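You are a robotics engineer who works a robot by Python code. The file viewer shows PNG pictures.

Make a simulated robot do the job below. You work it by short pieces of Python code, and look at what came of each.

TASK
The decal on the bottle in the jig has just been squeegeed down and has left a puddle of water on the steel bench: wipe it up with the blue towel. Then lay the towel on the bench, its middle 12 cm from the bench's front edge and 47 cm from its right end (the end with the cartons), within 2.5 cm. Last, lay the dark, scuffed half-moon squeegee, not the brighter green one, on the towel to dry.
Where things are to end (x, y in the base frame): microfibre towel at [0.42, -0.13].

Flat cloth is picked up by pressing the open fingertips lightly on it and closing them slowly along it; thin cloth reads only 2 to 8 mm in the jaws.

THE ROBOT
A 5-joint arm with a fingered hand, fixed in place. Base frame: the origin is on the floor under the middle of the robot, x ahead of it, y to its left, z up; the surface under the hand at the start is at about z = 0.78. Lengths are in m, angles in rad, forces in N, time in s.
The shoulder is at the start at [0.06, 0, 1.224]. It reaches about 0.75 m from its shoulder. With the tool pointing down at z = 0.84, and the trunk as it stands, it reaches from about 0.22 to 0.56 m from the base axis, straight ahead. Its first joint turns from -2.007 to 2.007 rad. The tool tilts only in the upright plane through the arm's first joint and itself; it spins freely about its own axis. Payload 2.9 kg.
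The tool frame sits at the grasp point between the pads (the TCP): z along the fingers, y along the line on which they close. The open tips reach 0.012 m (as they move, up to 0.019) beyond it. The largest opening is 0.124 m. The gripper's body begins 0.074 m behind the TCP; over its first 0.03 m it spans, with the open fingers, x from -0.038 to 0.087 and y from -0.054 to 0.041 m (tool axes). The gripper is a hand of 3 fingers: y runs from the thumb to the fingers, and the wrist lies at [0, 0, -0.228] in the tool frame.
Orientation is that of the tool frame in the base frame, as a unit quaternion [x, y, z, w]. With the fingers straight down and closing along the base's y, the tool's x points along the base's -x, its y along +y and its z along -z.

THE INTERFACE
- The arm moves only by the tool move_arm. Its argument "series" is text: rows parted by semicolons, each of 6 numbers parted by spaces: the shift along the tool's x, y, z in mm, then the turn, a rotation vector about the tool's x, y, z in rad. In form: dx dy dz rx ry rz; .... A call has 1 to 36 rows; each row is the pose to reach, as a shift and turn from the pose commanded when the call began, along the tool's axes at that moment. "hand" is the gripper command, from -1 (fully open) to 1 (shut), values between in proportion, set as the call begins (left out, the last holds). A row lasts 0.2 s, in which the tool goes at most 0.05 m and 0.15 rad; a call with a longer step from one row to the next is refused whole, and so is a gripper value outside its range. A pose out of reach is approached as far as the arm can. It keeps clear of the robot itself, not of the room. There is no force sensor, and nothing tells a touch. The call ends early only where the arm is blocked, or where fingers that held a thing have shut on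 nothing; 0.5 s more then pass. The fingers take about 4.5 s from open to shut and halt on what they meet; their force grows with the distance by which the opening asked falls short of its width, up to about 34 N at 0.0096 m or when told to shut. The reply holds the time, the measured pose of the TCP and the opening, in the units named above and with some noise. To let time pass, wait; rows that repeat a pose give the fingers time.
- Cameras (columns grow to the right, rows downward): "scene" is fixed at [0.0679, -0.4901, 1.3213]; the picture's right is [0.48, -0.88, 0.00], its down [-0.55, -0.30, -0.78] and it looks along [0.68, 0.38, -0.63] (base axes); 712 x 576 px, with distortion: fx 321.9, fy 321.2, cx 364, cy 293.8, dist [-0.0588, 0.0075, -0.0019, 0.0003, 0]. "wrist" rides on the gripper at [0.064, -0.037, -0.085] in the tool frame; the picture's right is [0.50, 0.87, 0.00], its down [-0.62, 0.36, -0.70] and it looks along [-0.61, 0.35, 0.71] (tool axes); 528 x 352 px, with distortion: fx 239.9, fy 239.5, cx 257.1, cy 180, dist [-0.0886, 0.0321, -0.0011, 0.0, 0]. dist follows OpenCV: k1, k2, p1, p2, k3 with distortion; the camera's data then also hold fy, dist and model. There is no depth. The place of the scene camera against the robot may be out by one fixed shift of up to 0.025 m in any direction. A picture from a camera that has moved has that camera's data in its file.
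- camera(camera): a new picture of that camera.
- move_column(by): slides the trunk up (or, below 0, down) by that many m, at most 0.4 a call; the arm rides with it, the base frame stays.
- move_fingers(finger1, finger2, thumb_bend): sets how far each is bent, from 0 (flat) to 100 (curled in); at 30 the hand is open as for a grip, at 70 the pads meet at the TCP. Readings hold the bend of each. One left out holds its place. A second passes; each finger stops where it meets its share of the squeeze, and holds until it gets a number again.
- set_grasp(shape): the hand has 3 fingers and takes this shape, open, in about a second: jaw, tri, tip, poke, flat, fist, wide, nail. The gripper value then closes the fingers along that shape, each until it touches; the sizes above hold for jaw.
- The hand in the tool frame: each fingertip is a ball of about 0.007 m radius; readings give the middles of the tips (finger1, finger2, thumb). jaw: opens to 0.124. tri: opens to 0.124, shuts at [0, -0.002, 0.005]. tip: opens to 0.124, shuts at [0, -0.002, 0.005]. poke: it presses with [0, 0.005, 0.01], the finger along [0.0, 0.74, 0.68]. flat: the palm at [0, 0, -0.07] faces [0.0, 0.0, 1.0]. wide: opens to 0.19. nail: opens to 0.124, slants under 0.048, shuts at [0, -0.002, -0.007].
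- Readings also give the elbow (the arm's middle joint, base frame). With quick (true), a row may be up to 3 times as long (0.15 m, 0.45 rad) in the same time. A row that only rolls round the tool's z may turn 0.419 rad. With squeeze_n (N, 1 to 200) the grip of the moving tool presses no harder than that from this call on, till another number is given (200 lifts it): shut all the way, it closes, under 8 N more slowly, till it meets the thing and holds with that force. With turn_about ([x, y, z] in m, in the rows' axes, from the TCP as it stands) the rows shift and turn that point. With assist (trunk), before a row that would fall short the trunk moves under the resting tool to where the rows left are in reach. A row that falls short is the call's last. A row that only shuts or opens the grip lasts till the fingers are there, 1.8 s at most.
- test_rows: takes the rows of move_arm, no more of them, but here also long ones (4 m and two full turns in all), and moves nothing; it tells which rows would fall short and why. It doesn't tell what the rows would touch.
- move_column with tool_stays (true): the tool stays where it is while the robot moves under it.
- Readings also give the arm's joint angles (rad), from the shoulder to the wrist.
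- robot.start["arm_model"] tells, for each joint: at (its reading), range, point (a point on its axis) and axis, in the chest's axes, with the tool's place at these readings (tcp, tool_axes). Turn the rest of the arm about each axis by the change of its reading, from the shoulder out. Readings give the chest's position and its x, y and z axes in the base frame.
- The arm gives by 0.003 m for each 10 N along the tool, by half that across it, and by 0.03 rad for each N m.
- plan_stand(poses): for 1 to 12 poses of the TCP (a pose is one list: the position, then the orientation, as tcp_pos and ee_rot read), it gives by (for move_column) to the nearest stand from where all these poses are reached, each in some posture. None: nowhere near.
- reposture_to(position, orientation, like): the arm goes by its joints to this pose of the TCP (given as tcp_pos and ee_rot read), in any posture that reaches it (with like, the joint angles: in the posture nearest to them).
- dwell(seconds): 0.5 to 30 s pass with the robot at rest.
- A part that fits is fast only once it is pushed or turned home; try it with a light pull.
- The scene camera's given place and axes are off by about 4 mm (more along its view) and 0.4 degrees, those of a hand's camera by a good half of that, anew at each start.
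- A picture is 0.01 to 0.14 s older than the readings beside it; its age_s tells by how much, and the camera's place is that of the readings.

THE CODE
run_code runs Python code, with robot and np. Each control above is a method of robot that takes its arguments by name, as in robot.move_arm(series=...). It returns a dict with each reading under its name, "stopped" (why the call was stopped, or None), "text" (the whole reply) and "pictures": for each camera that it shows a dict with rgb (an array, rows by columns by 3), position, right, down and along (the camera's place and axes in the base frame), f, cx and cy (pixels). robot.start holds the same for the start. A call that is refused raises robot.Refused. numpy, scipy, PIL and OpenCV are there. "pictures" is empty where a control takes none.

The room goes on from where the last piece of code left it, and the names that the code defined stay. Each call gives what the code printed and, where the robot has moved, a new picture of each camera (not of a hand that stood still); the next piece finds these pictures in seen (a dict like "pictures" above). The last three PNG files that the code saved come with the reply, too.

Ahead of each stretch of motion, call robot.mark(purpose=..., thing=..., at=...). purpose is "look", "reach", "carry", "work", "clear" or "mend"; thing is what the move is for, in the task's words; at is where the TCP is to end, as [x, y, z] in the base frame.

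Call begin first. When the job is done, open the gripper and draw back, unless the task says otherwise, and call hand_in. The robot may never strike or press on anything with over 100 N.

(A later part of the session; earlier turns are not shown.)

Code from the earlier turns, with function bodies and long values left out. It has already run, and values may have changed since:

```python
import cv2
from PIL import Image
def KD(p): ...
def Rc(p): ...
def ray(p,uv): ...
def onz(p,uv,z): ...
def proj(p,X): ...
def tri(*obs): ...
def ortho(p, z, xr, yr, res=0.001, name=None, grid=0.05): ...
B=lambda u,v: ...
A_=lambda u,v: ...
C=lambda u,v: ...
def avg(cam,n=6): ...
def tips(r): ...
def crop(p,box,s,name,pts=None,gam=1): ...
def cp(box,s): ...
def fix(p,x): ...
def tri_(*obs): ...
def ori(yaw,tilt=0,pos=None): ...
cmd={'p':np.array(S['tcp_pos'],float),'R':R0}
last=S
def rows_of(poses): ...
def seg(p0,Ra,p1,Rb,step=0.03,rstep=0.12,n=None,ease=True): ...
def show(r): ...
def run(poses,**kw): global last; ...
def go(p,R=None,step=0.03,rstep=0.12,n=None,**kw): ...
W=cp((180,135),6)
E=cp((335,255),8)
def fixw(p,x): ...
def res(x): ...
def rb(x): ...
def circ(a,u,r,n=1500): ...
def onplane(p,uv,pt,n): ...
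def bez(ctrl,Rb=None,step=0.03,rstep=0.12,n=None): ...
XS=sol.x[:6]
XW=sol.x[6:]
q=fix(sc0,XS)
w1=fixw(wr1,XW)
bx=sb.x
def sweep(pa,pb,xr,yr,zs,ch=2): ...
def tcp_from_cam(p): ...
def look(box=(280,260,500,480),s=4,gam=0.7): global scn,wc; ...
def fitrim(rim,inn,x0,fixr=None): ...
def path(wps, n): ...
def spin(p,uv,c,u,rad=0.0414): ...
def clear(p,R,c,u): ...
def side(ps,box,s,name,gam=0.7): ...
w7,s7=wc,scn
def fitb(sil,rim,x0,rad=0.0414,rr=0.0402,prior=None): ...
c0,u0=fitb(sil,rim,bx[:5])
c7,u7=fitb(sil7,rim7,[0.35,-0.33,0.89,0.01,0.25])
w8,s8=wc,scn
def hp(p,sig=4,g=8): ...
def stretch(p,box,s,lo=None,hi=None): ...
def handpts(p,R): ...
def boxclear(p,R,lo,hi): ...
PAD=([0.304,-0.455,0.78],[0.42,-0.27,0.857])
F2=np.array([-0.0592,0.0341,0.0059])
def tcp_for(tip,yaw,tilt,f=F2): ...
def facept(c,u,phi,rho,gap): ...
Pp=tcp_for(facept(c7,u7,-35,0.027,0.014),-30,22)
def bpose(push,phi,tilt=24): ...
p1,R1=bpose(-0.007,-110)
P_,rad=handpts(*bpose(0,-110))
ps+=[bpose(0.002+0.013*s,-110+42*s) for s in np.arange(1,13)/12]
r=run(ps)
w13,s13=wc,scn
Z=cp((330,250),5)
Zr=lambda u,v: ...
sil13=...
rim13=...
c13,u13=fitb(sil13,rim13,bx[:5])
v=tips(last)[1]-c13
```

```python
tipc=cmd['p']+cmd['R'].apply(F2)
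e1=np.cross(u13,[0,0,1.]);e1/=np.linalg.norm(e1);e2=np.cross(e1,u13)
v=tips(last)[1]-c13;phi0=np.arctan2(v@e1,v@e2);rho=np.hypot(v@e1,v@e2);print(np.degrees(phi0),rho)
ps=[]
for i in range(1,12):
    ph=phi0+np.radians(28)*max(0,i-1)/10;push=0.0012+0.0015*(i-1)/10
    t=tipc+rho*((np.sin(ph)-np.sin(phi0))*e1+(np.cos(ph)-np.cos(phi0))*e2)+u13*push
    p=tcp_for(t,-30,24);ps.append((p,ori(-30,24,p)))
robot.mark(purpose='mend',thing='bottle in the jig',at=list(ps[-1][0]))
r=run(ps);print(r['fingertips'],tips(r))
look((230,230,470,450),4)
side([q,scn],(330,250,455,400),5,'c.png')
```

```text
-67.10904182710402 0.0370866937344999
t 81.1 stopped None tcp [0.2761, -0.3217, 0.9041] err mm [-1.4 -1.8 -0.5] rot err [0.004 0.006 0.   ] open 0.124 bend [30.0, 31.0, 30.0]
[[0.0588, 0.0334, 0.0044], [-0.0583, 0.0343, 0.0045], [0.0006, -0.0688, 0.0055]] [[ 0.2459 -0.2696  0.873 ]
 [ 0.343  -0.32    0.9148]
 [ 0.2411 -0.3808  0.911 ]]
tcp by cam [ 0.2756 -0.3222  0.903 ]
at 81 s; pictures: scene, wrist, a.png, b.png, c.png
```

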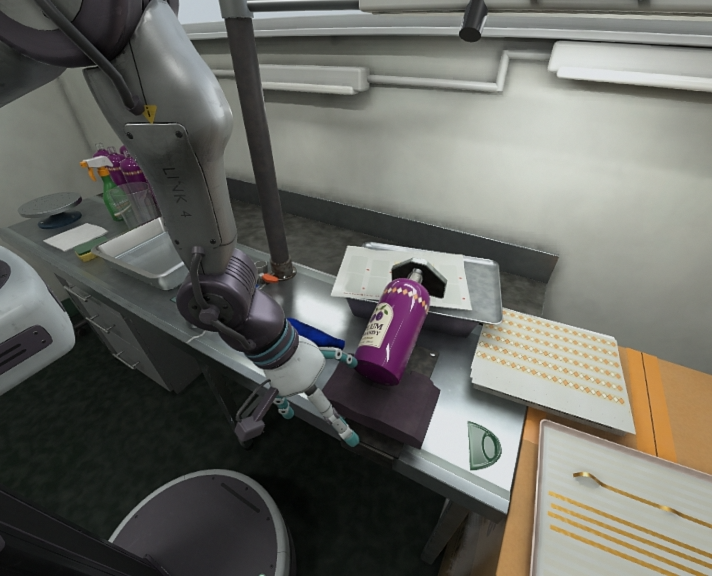

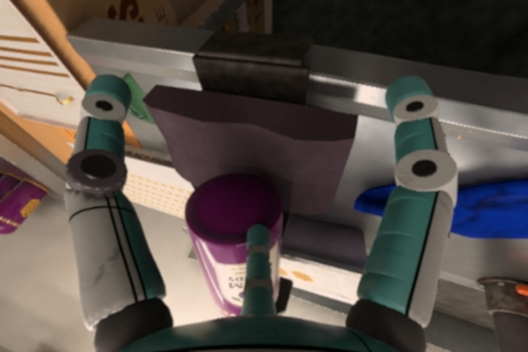

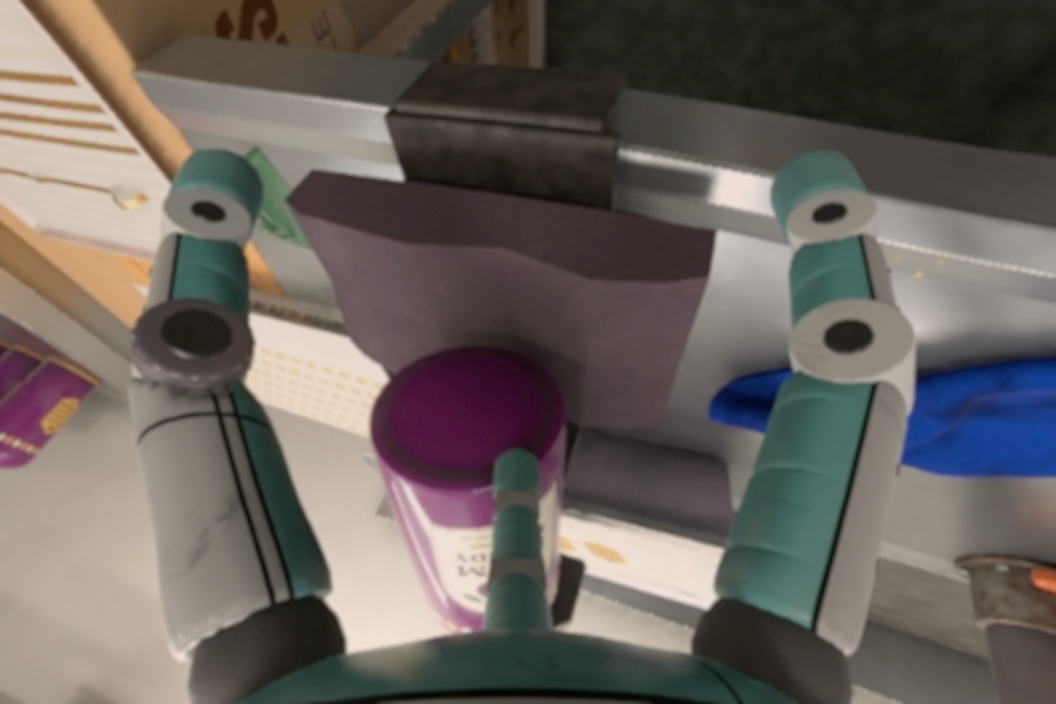

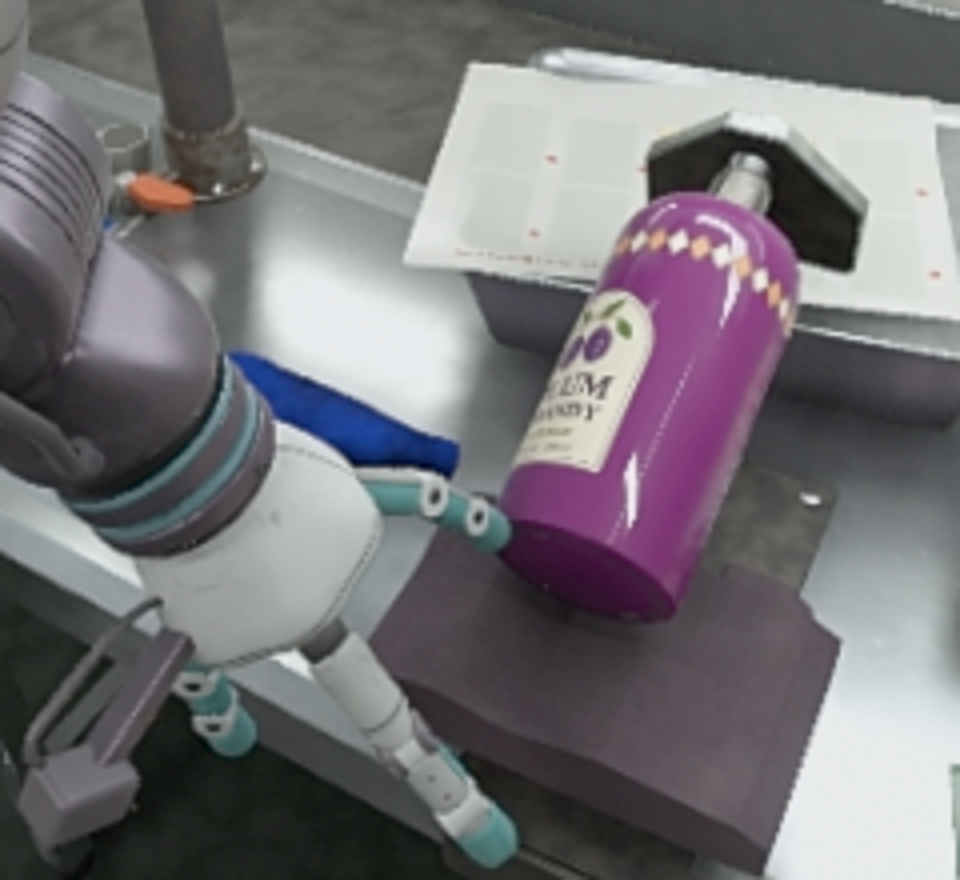

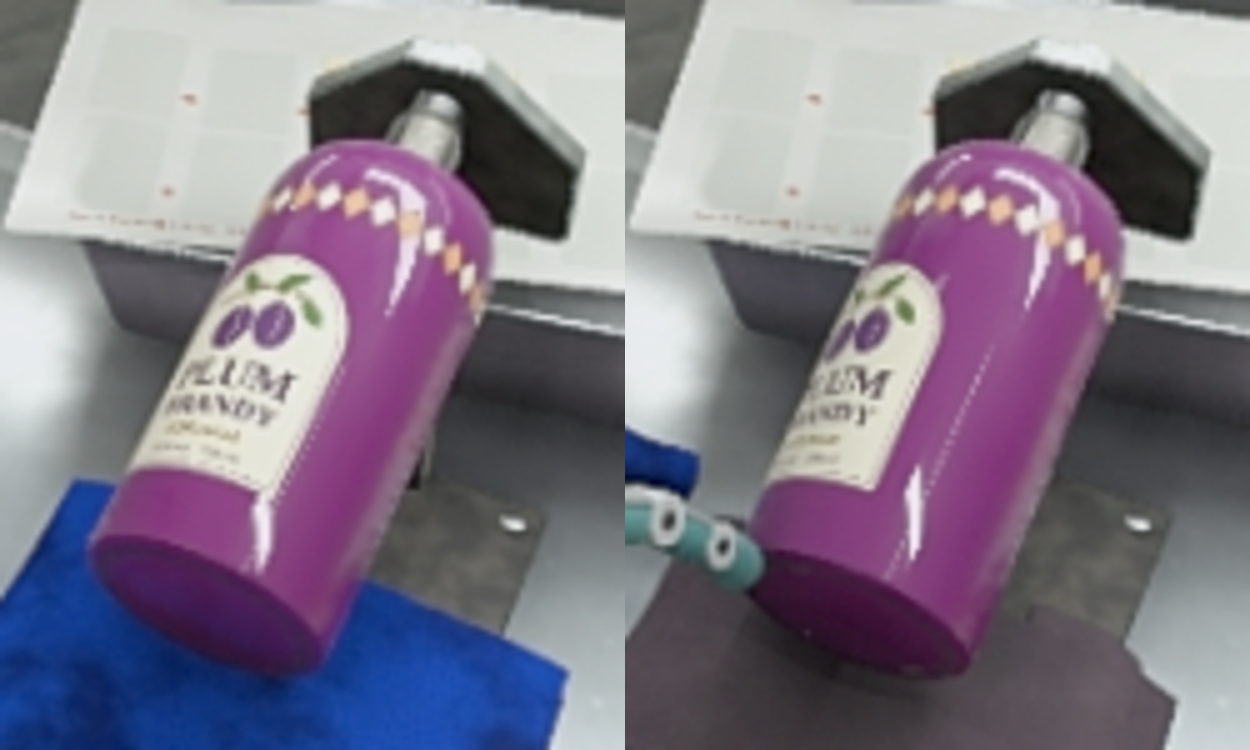

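```python
w14,s14=wc,scn
sil14=[(s14,Zr(*u)) for u in[(757,502),(770,472),(880,238),(982,640),(1030,515),(1097,355)]]+[(w14,C(*u)) for u in[(392,510),(425,595)]]
rim14=[(s14,Zr(*u)) for u in[(800,548),(870,574),(940,622),(970,662),(930,679),(850,662)]]+[(w14,C(*u)) for u in[(480,347),(410,364),(530,362),(372,420),(565,410),(460,488)]]
c14,u14=fitb(sil14,rim14,bx[:5]);print(c14-c0)
print('label corner',spin(q,Z(268,492),c0,u0),spin(s14,Zr(877,490),c14,u14))
```

```text
base [ 0.3619 -0.3503  0.8897] axis [0.9589 0.0804 0.2721] mouth [ 0.5729 -0.3326  0.9495] rms 0.9
[ 0.0046 -0.0039 -0.0077]
label corner (np.float64(17.7), np.float64(0.0256)) (np.float64(3.3), np.float64(0.026))
at 81 s; pictures: none, as the robot has not moved
```

```python
p0=cmd['p'].copy()
ps=[(p,ori(-30,24,p)) for p in [p0+np.array(d) for d in [[-0.002,0,-0.0005],[-0.005,0,-0.001],[-0.011,0.001,0.0],[-0.018,0.005,0.005],[-0.022,0.012,0.012]]]]
robot.mark(purpose='clear',thing='bottle in the jig',at=list(ps[-1][0]))
r=run(ps)
look((230,230,470,450),4)
side([s14,scn],(330,250,455,400),5,'c.png')
```

```text
t 82.4 stopped None tcp [0.2551, -0.3078, 0.9156] err mm [-0.4  0.1 -1. ] rot err [-0.004 -0.003  0.   ] open 0.124 bend [30.0, 29.0, 30.0]
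tcp by cam [ 0.2554 -0.3092  0.9145]
at 83 s; pictures: scene, wrist, a.png, b.png, c.png
```

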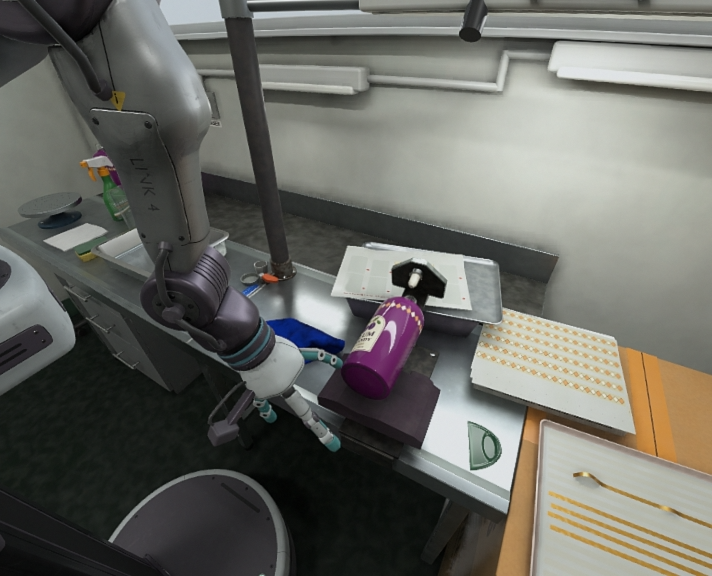

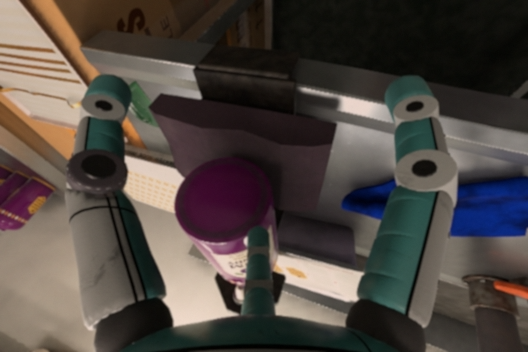

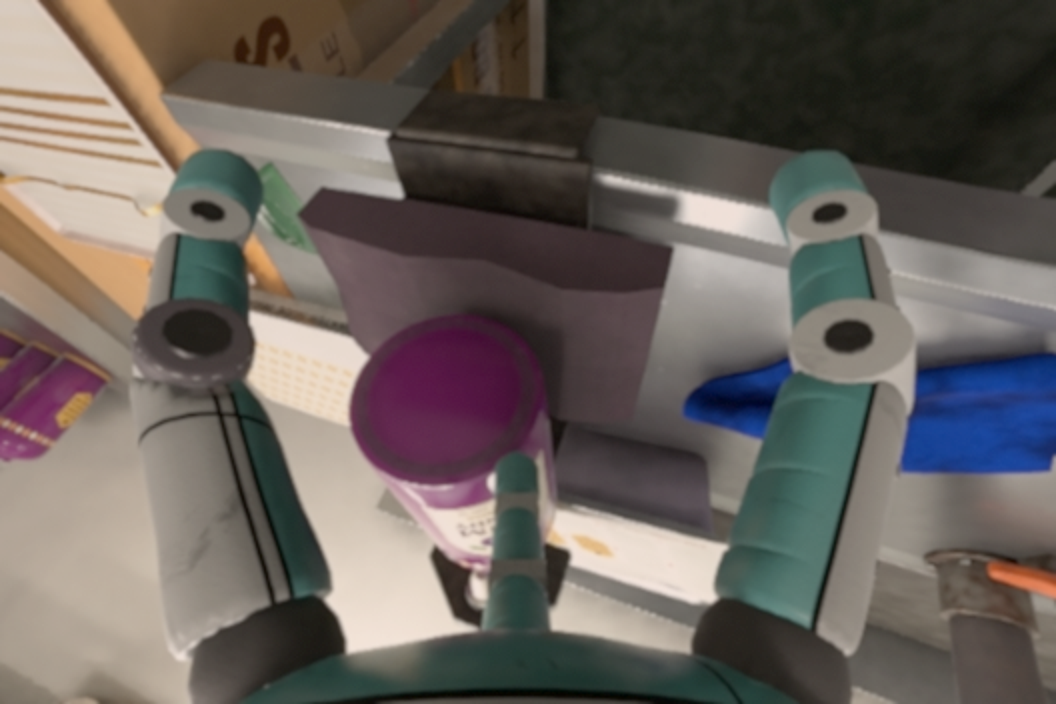

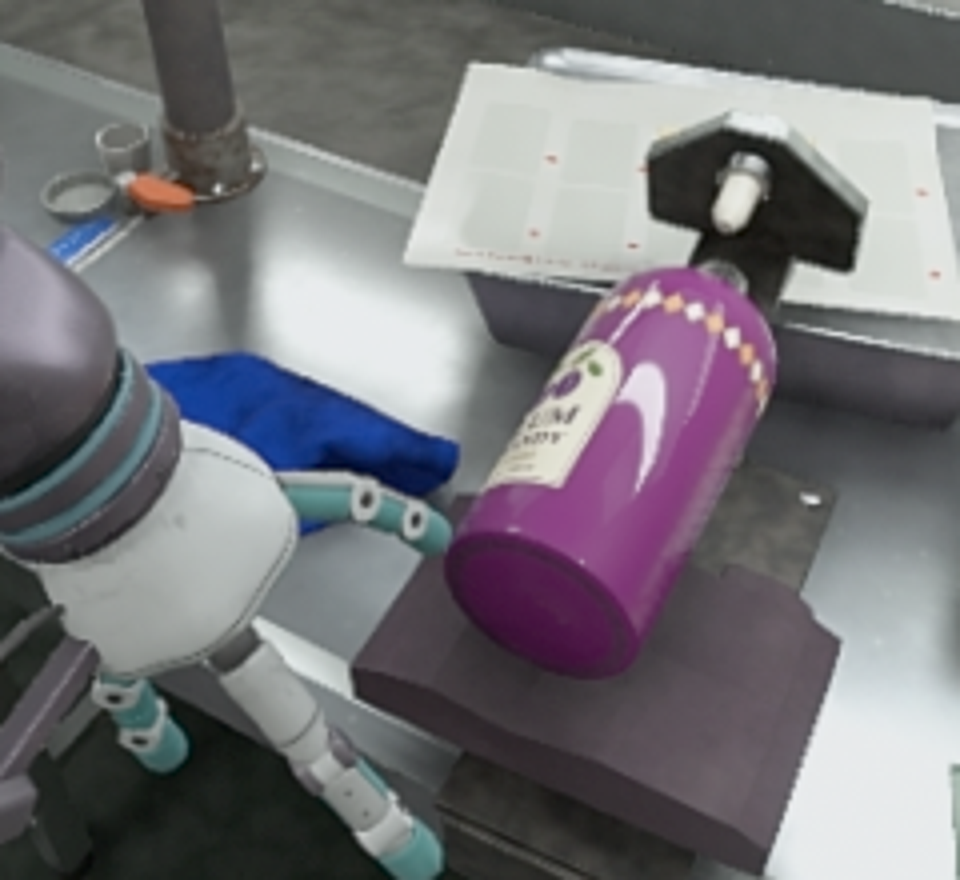

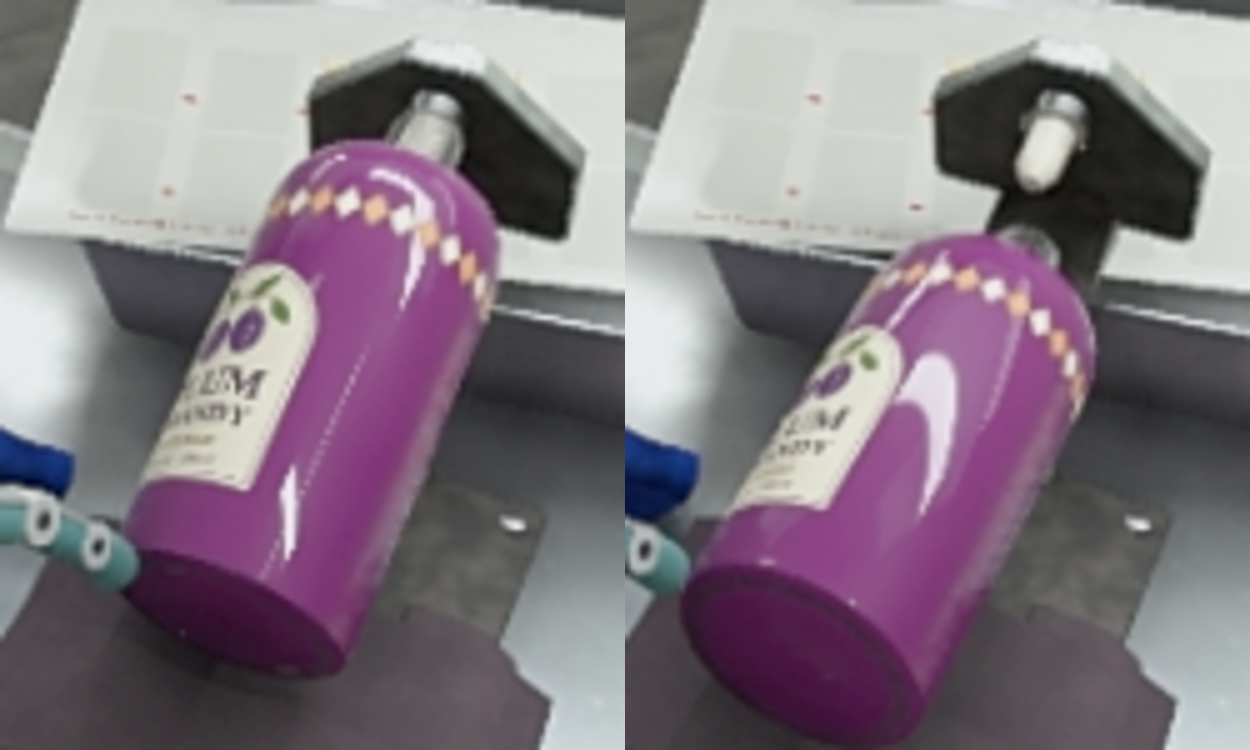

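```python
w15a,s15a=wc,scn
w15=fixw(avg('wrist',8),XW);s15=fix(avg('scene',8),XS)
d=np.abs(s15['rgb'].astype(int)-s15a['rgb'].astype(int))[280:400,330:440];print(d.max(),d.mean())
crop(s15,(325,250,455,410),7,'a.png',None,0.5)
crop(w15,(150,130,330,330),5,'b.png',None,0.5)
print(robot.camera(camera='scene').keys())
```

```text
2 0.36724747474747477
dict_keys(['stopped', 'text', 'taken', 'pictures'])
at 83 s; pictures: a.png, b.png
```

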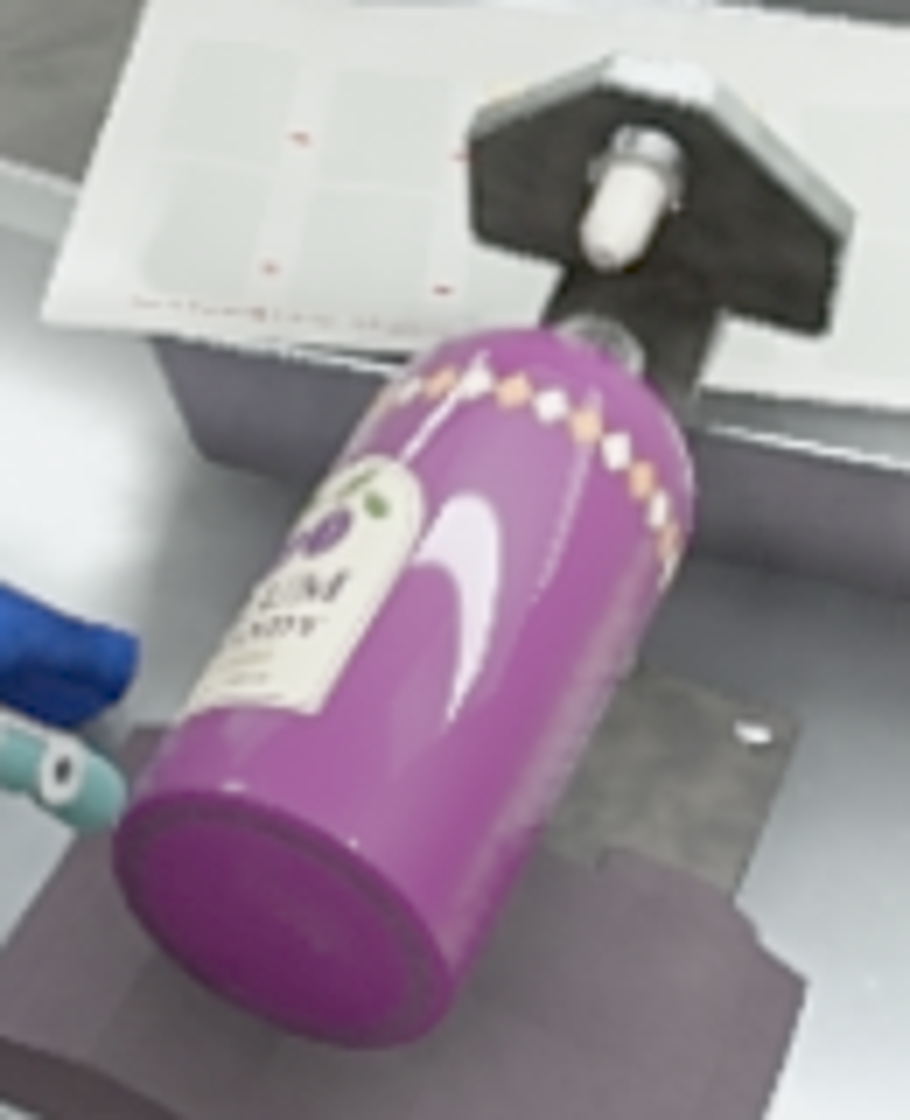

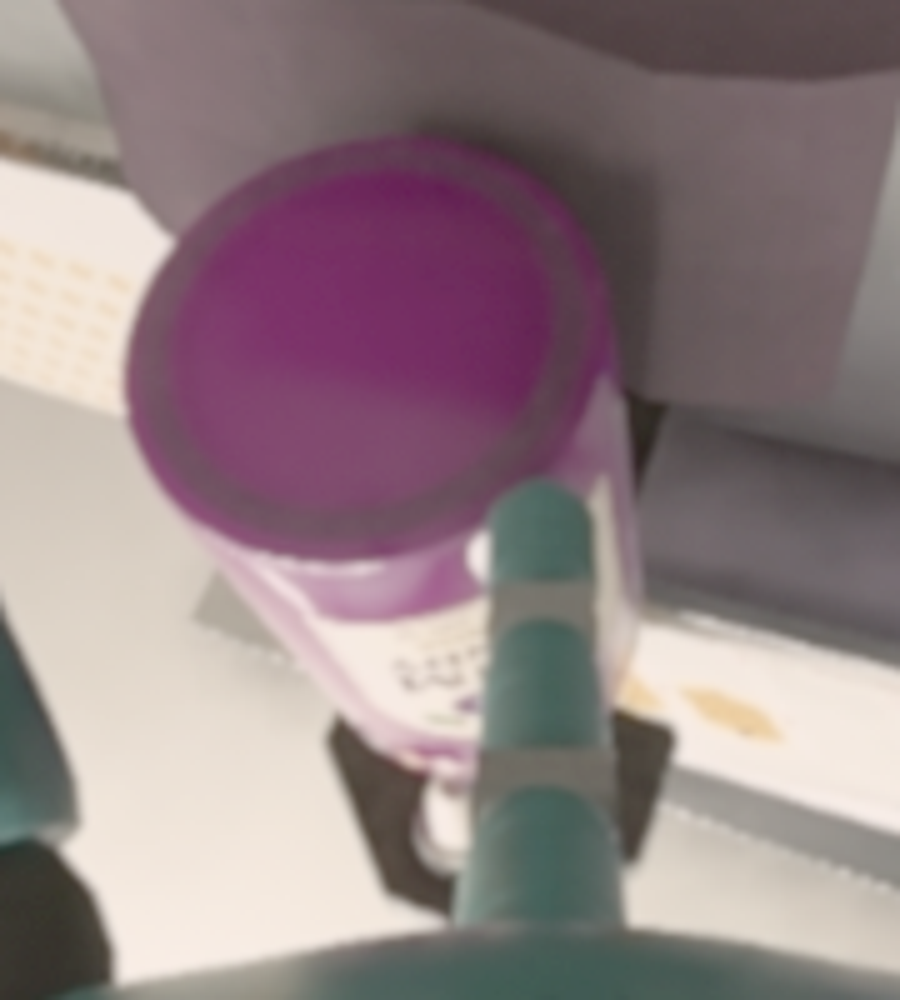

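```python
V15=cp((325,250),7);U15=cp((150,130),5)
sil15=[(s15,V15(*u)) for u in[(135,790),(178,720),(320,490),(372,410),(470,965),(530,850),(620,680),(665,592)]]+[(w15,U15(*u)) for u in[(190,525),(260,620),(330,712),(615,350),(635,490)]]
rim15=[(s15,V15(*u)) for u in[(112,850),(200,789),(330,835),(425,925),(455,990),(370,1049),(250,1010),(150,925)]]+[(w15,U15(*u)) for u in[(400,135),(260,175),(160,265),(125,380),(170,495),(320,558),(520,170)]]
c15,u15=fitb(sil15,rim15,[0.33,-0.345,0.89,0.02,0.01]);print(c15-c0, 'mid shift',c15+0.09*u15-c0-0.09*u0)
print('label corner',spin(q,Z(268,492),c0,u0),spin(s15,V15(320,715),c15,u15))
print('collar',tri((s15,V15(634,182)),(w15,U15(455,835))))
print('plate corners',tri((s15,V15(828,338)),(w15,U15(326,738))),tri((s15,V15(472,238)),(w15,U15(677,735))),tri((s15,V15(835,250)),(w15,U15(385,892))),tri((s15,V15(470,140)),(w15,U15(640,858))))
pl=lambda uv:onplane(s15,V15(*uv),np.array([0.573,-0.333,0.95]),np.array([-0.055,1,0]))
print('peg tip',pl((607,258)),'collar',pl((634,182)),'shaft root',pl((650,145)),'mouth top',pl((595,318)))
print(tips(last))
```

```text
base [ 0.3345 -0.3474  0.8988] axis [0.9975 0.0563 0.0424] mouth [ 0.5539 -0.3351  0.9081] rms 1.0
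[-0.0228 -0.001   0.0014] mid shift [-0.0201 -0.0015 -0.017 ]
label corner (np.float64(17.7), np.float64(0.0256)) (np.float64(-2.2), np.float64(0.0255))
collar (array([ 0.5553, -0.3334,  0.9503]), [0.0, 0.0])
plate corners (array([ 0.5455, -0.3876,  0.9342]), [0.0088, 0.0088]) (array([ 0.5778, -0.2786,  0.8955]), [0.0006, 0.0006]) (array([ 0.556 , -0.3689,  0.9614]), [0.0241, 0.0241]) (array([ 0.5705, -0.2788,  0.9359]), [0.0003, 0.0003])
peg tip [ 0.5355 -0.3351  0.9386] collar [ 0.5532 -0.3341  0.9519] shaft root [ 0.5648 -0.3334  0.9565] mouth top [ 0.5306 -0.3353  0.9216]
[[ 0.2251 -0.256   0.8838]
 [ 0.324  -0.3061  0.926 ]
 [ 0.2199 -0.3667  0.9234]]
at 83 s; pictures: none, as the robot has not moved
```

```python
def gap(X,c,u):
    v=X-c;a=-(v@u);d=np.linalg.norm(np.cross(v,u))-0.0408
    return round(a,4),round(d,4),round(float(np.hypot(max(a,0),max(d,0))),4)
X,e=tri((s15,V15(95,806)),(w15,U15(540,530)));print(X,e,gap(X,c15,u15),gap(tips(last)[1],c15,u15))
V13=cp((230,230),4)
X,e=tri((s13,V13(472,537)),(w13,C(516,474)));print(X,e,gap(X,c13,u13))
X,e=tri((s14,V13(492,534)),(w14,C(516,469)));print(X,e,gap(X,c14,u14))
# pad's back edge
print('pad back-left',onz(s15,V15(117,725),0.85),onplane(w15,U15(832,402),np.array([0.307,-0.274,0.82]),np.array([-0.052,1,0])))
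for uv in[(600,850),(735,903),(760,945),(805,985)]: print([onz(s15,V15(*uv),z) for z in(0.85,0.86)])
for uv in[(630,398),(700,404)]: print([onz(w15,U15(*uv),z) for z in(0.85,0.86)])
print(tri((s15,V15(735,903)),(w15,U15(130,195))),tri((s15,V15(805,985)),(w15,U15(130,195))))
crop(w13,(120,80,360,250),5,'a.png',None,0.5)
crop(s13,(310,340,450,455),8,'b.png',None,0.45)
```

```text
[ 0.3264 -0.3076  0.924 ] [0.0007, 0.0007] (np.float64(0.0048), np.float64(0.0068), 0.0083) (np.float64(0.007), np.float64(0.0092), 0.0116)
[ 0.3494 -0.3094  0.9011] [0.0001, 0.0001] (np.float64(0.0069), np.float64(-0.0039), 0.0069)
[ 0.3468 -0.3204  0.9123] [0.0001, 0.0001] (np.float64(0.0059), np.float64(-0.0008), 0.0059)
pad back-left [ 0.3986 -0.2639  0.85  ] [ 0.2299 -0.278   0.942 ]
[array([ 0.4228, -0.3896,  0.85  ]), array([ 0.4152, -0.3918,  0.86  ])]
[array([ 0.4239, -0.4245,  0.85  ]), array([ 0.4164, -0.4259,  0.86  ])]
[array([ 0.4153, -0.4341,  0.85  ]), array([ 0.408 , -0.4353,  0.86  ])]
[array([ 0.4098, -0.4472,  0.85  ]), array([ 0.4025, -0.4481,  0.86  ])]
[array([ 0.4346, -0.3146,  0.85  ]), array([ 0.4132, -0.312 ,  0.86  ])]
[array([ 0.4261, -0.2972,  0.85  ]), array([ 0.4054, -0.296 ,  0.86  ])]
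(array([ 0.4006, -0.4335,  0.8644]), [0.0116, 0.0116]) (array([ 0.4074, -0.4481,  0.8516]), [0.0012, 0.0012])
at 83 s; pictures: a.png, b.png
```

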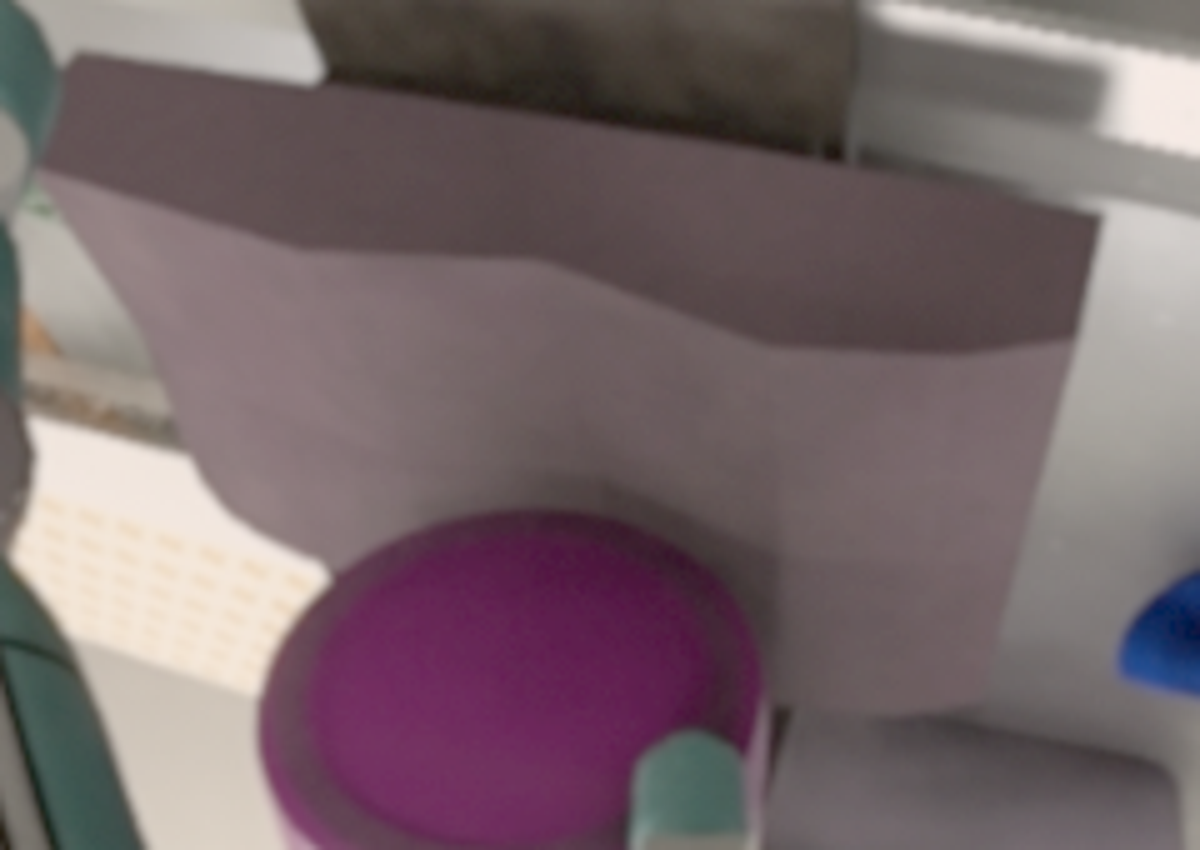

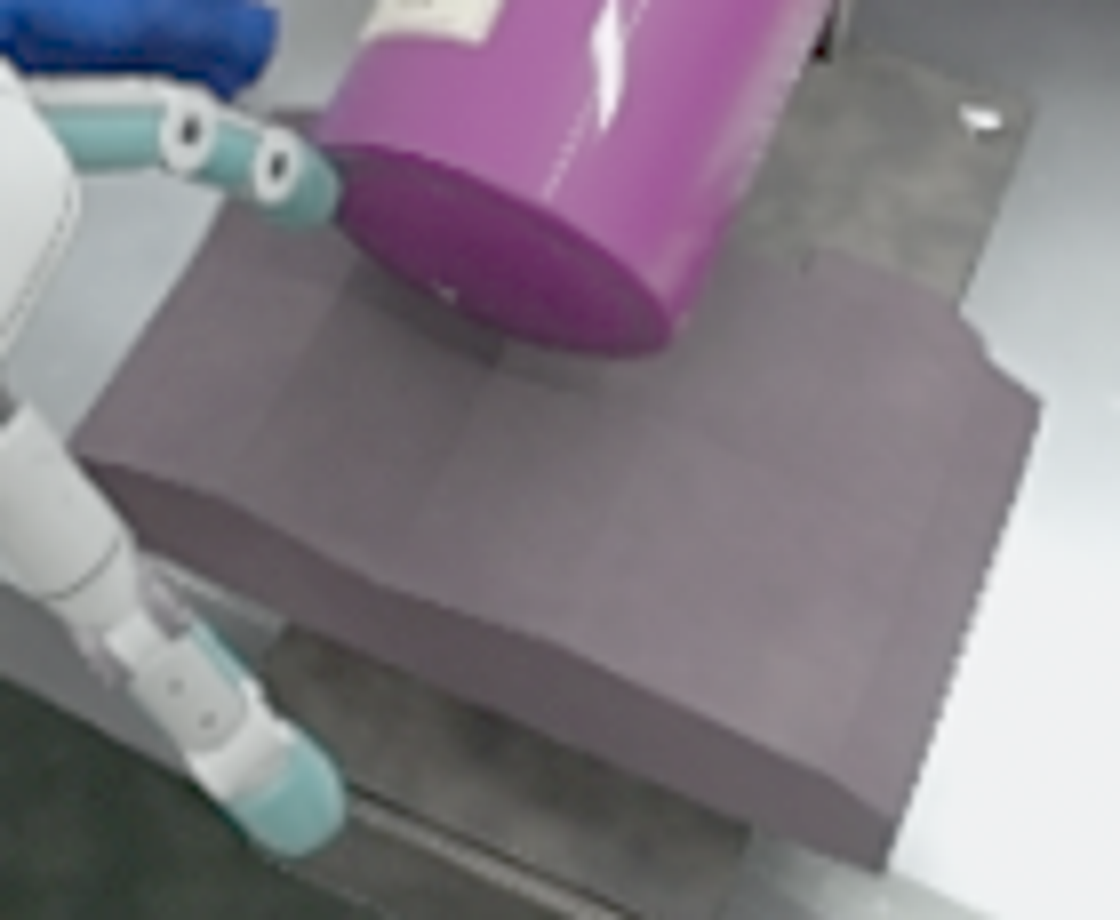

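```python
print('band at start',[spin(q,E(*uv),c0,u0) for uv in[(487,272),(573,297),(653,345),(707,403)]])
print('band seated',[spin(s14,Zr(*uv),c14,u14) for uv in[(973,202),(1028,218),(1077,250)]])
print('band now',[spin(s15,V15(*uv),c15,u15) for uv in[(476,382),(550,404),(617,451),(658,510)]])
def model(c,u): return np.vstack([circ(c+u*s,u,r_,n) for s,r_,n in((0,0.0402,40),(0.141,0.0414,40),(0.2025,0.0135,16))])
uh=np.array([1,0.056,np.tan(np.radians(8))]);uh/=np.linalg.norm(uh)
o,d=ray(s15,proj(s15,c15)[0]);ch=o+d*(0.890-o[2])/d[2]
def ov(p,box,s,pts):
    im=np.array(Image.fromarray((255*(p['rgb']/255.)**0.55).astype('u1')).crop(box).resize(((box[2]-box[0])*s,(box[3]-box[1])*s),Image.BICUBIC))
    for P_,col in pts:
        for u,v in proj(p,P_): cv2.circle(im,(int(round((u-box[0]+.5)*s-.5)),int(round((v-box[1]+.5)*s-.5))),2,col,-1)
    return im
pts=[(model(c15,u15),(255,0,0)),(model(ch,uh),(0,255,0))]
Image.fromarray(ov(s15,(325,250,455,410),6,pts)).save('a.png');Image.fromarray(ov(w15,(150,130,330,330),5,pts)).save('b.png')
print('post',[onplane(w1,W(*uv),np.array([0.53,-0.31,0.8]),np.array([-0.05,1,0])) for uv in[(1030,175),(1065,165),(1170,410),(997,295),(1050,480),(1130,440)]])
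```

```text
band at start [(np.float64(-16.4), np.float64(0.1363)), (np.float64(10.8), np.float64(0.1355)), (np.float64(37.8), np.float64(0.1351)), (np.float64(65.0), np.float64(0.1355))]
band seated [(np.float64(-10.5), np.float64(0.1374)), (np.float64(16.5), np.float64(0.1377)), (np.float64(44.7), np.float64(0.1375))]
band now [(np.float64(-15.6), np.float64(0.1351)), (np.float64(11.3), np.float64(0.1347)), (np.float64(38.7), np.float64(0.1344)), (np.float64(65.7), np.float64(0.1344))]
post [array([ 0.5184, -0.3106,  0.8018]), array([ 0.5283, -0.3101,  0.7985]), array([ 0.527 , -0.3102,  0.8795]), array([ 0.4989, -0.3116,  0.8432]), array([ 0.4959, -0.3117,  0.8965]), array([ 0.5157, -0.3107,  0.8871])]
at 83 s; pictures: a.png, b.png
```

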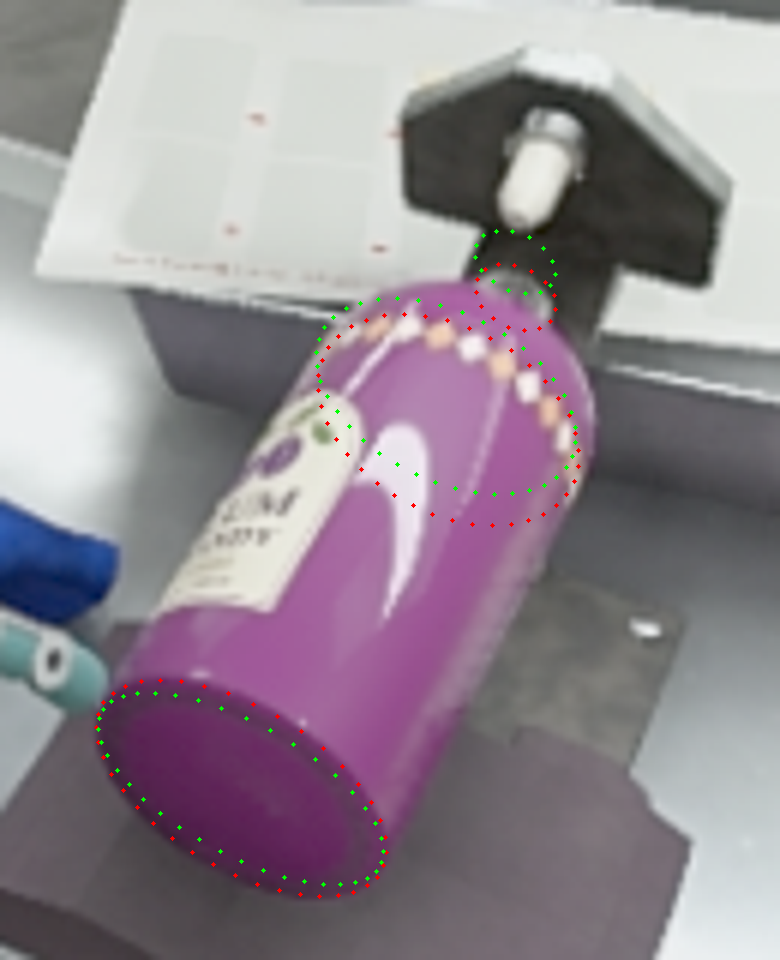

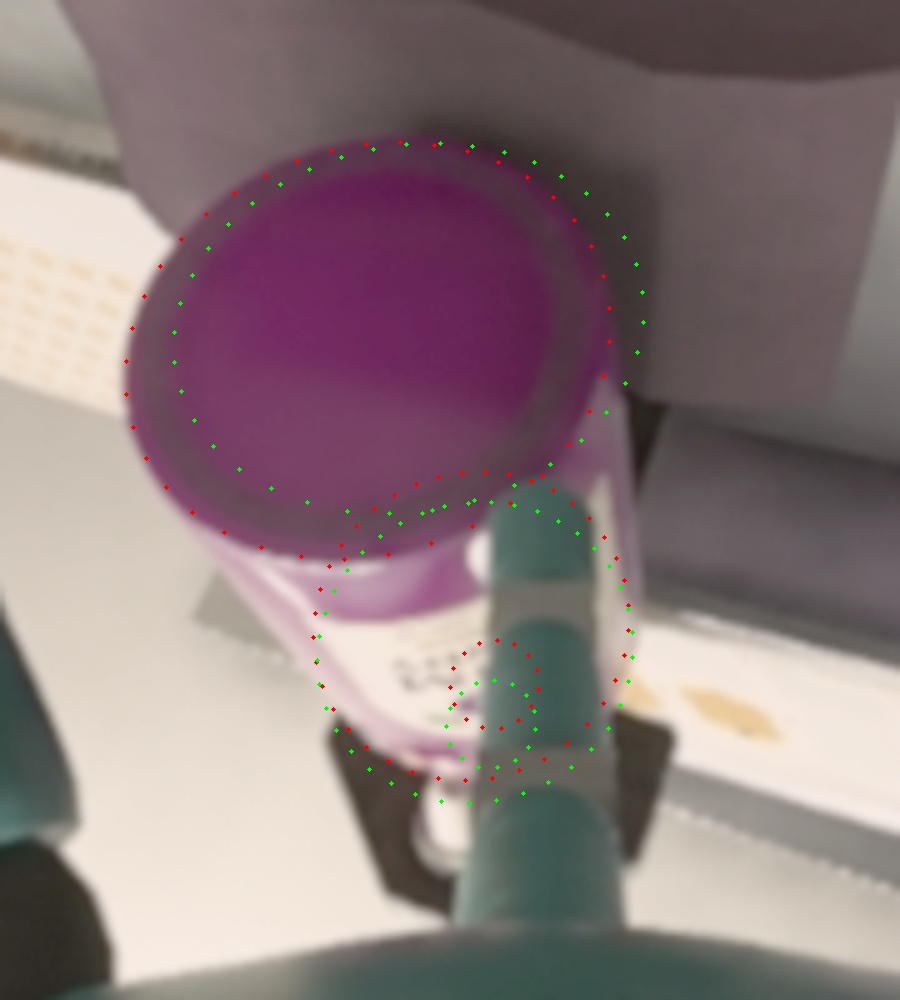

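```python
def unwrap(p,c,u,rad=0.0414):
    e1=np.cross(u,[0,0,1.]);e1/=np.linalg.norm(e1);e2=np.cross(e1,u)
    ph=np.radians(np.arange(-60,80,0.25));s=np.arange(0.15,0,-0.0003)
    Sx,Ph=np.meshgrid(s,ph,indexing='ij')
    X=c+Sx[...,None]*u+rad*(np.sin(Ph)[...,None]*e1+np.cos(Ph)[...,None]*e2)
    uv=proj(p,X.reshape(-1,3)).reshape(*Sx.shape,2).astype('f4')
    im=np.ascontiguousarray(cv2.remap(p['rgb'],uv[...,0],uv[...,1],cv2.INTER_CUBIC))
    for a in range(-50,80,10):
        x=(a+60)*4;cv2.line(im,(x,460),(x,500),(255,255,0),1);cv2.putText(im,str(a),(x-10,455),0,0.4,(255,255,0),1)
    return im
Image.fromarray(np.vstack([np.hstack([unwrap(q,c0,u0),unwrap(s8,c7,u7)]),np.hstack([unwrap(s15,c15,u15),unwrap(s14,c14,u14)])])).save('a.png')
print(spin(q,E(399,478),c0,u0),spin(s15,V15(328,530),c15,u15))
crop(w7,(200,180,340,330),7,'b.png',None,0.45)
crop(w1,(330,145,400,240),10,'c.png',None,0.4)
```

```text
(np.float64(-12.0), np.float64(0.0811)) (np.float64(-39.0), np.float64(0.0819))
at 83 s; pictures: a.png, b.png, c.png
```

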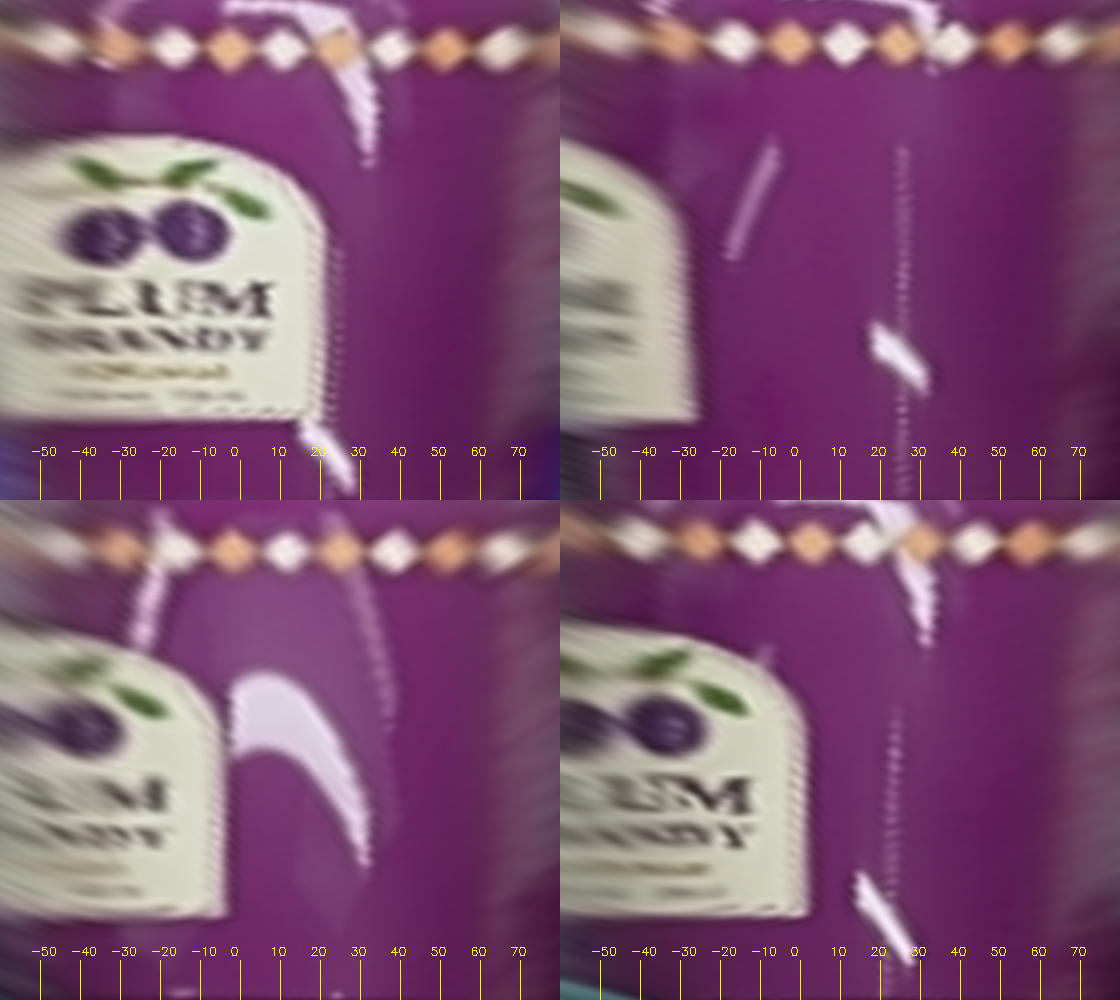

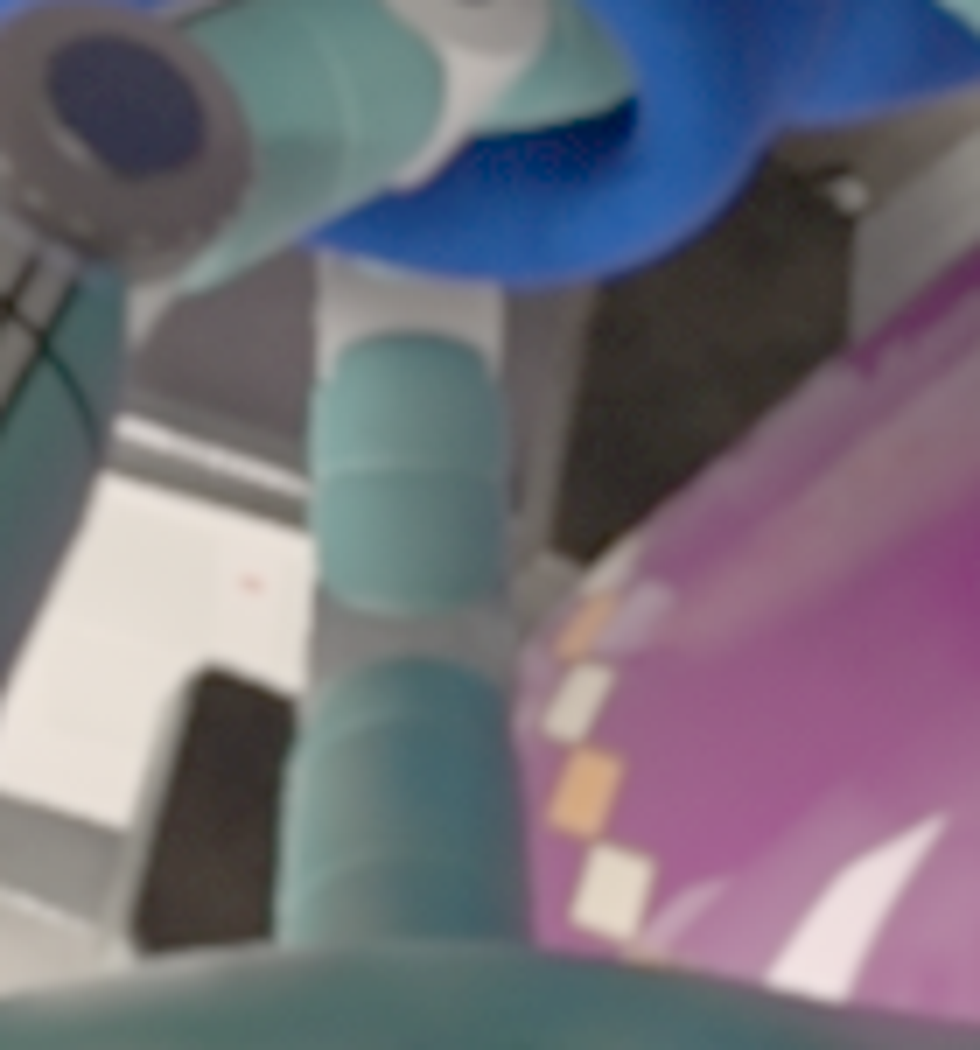

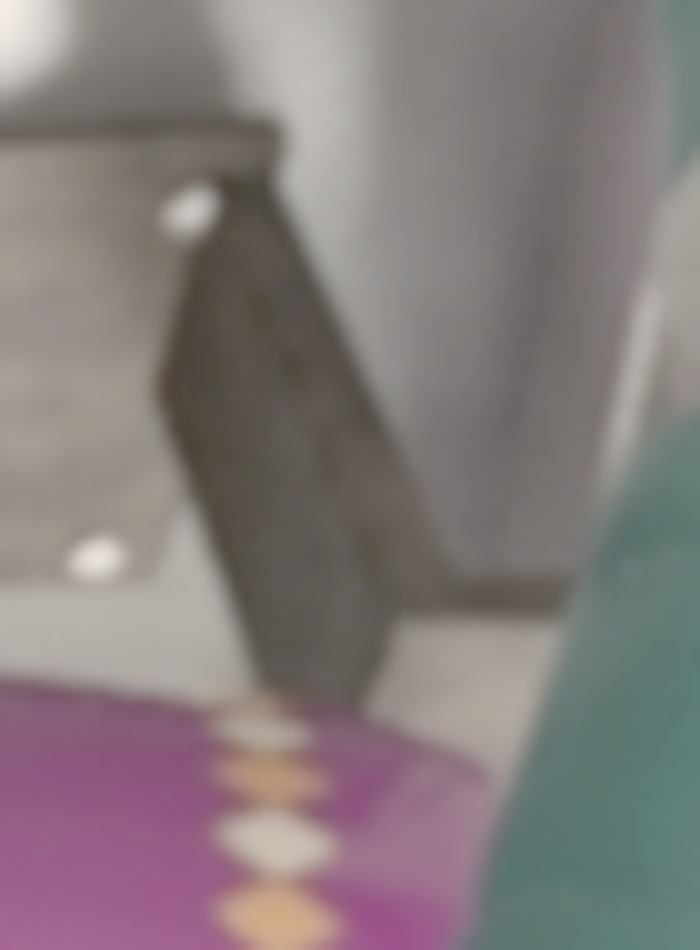

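```python
print(last['text'])
ims=[]
for p,c in((s13,(349,364)),(s14,(354,363)),(s15,(340,366))):
    box=(c[0]-14,c[1]-14,c[0]+14,c[1]+14);ims.append(ov(p,box,15,[]))
im2=[ov(p,(240,215,275,250),12,[]) for p in(w13,w14,w15)]
Image.fromarray(np.vstack([np.hstack(ims),np.hstack(im2)])).save('a.png')
```

```text
clock: 82.4
tcp_pos: [0.2551, -0.3078, 0.9156]
ee_rot: [0.253, 0.944, -0.142, 0.155]
opening: 0.124
shape: jaw
bend: [30.0, 29.0, 30.0]
fingertips: [[0.0588, 0.0334, 0.0044], [-0.0598, 0.0354, 0.0052], [0.0006, -0.0688, 0.0055]]
joint angles: [1.007, 1.009, 0.0, 2.258, 0.0, -0.548, -2.056]
elbow: [0.2012, -0.2259, 1.3515]
joints allow a turn about the tool's z of: [5.061, -0.873]
trunk travel left (down, up): [-0.765, 0.225]
chest position: [-0.0004, -0.0008, 1.2238]
chest axes: [[1.0, 0.0, 0.0], [0.0, 1.0, 0.0001], [0.0, -0.0001, 1.0]]
at 83 s; pictures: a.png
```

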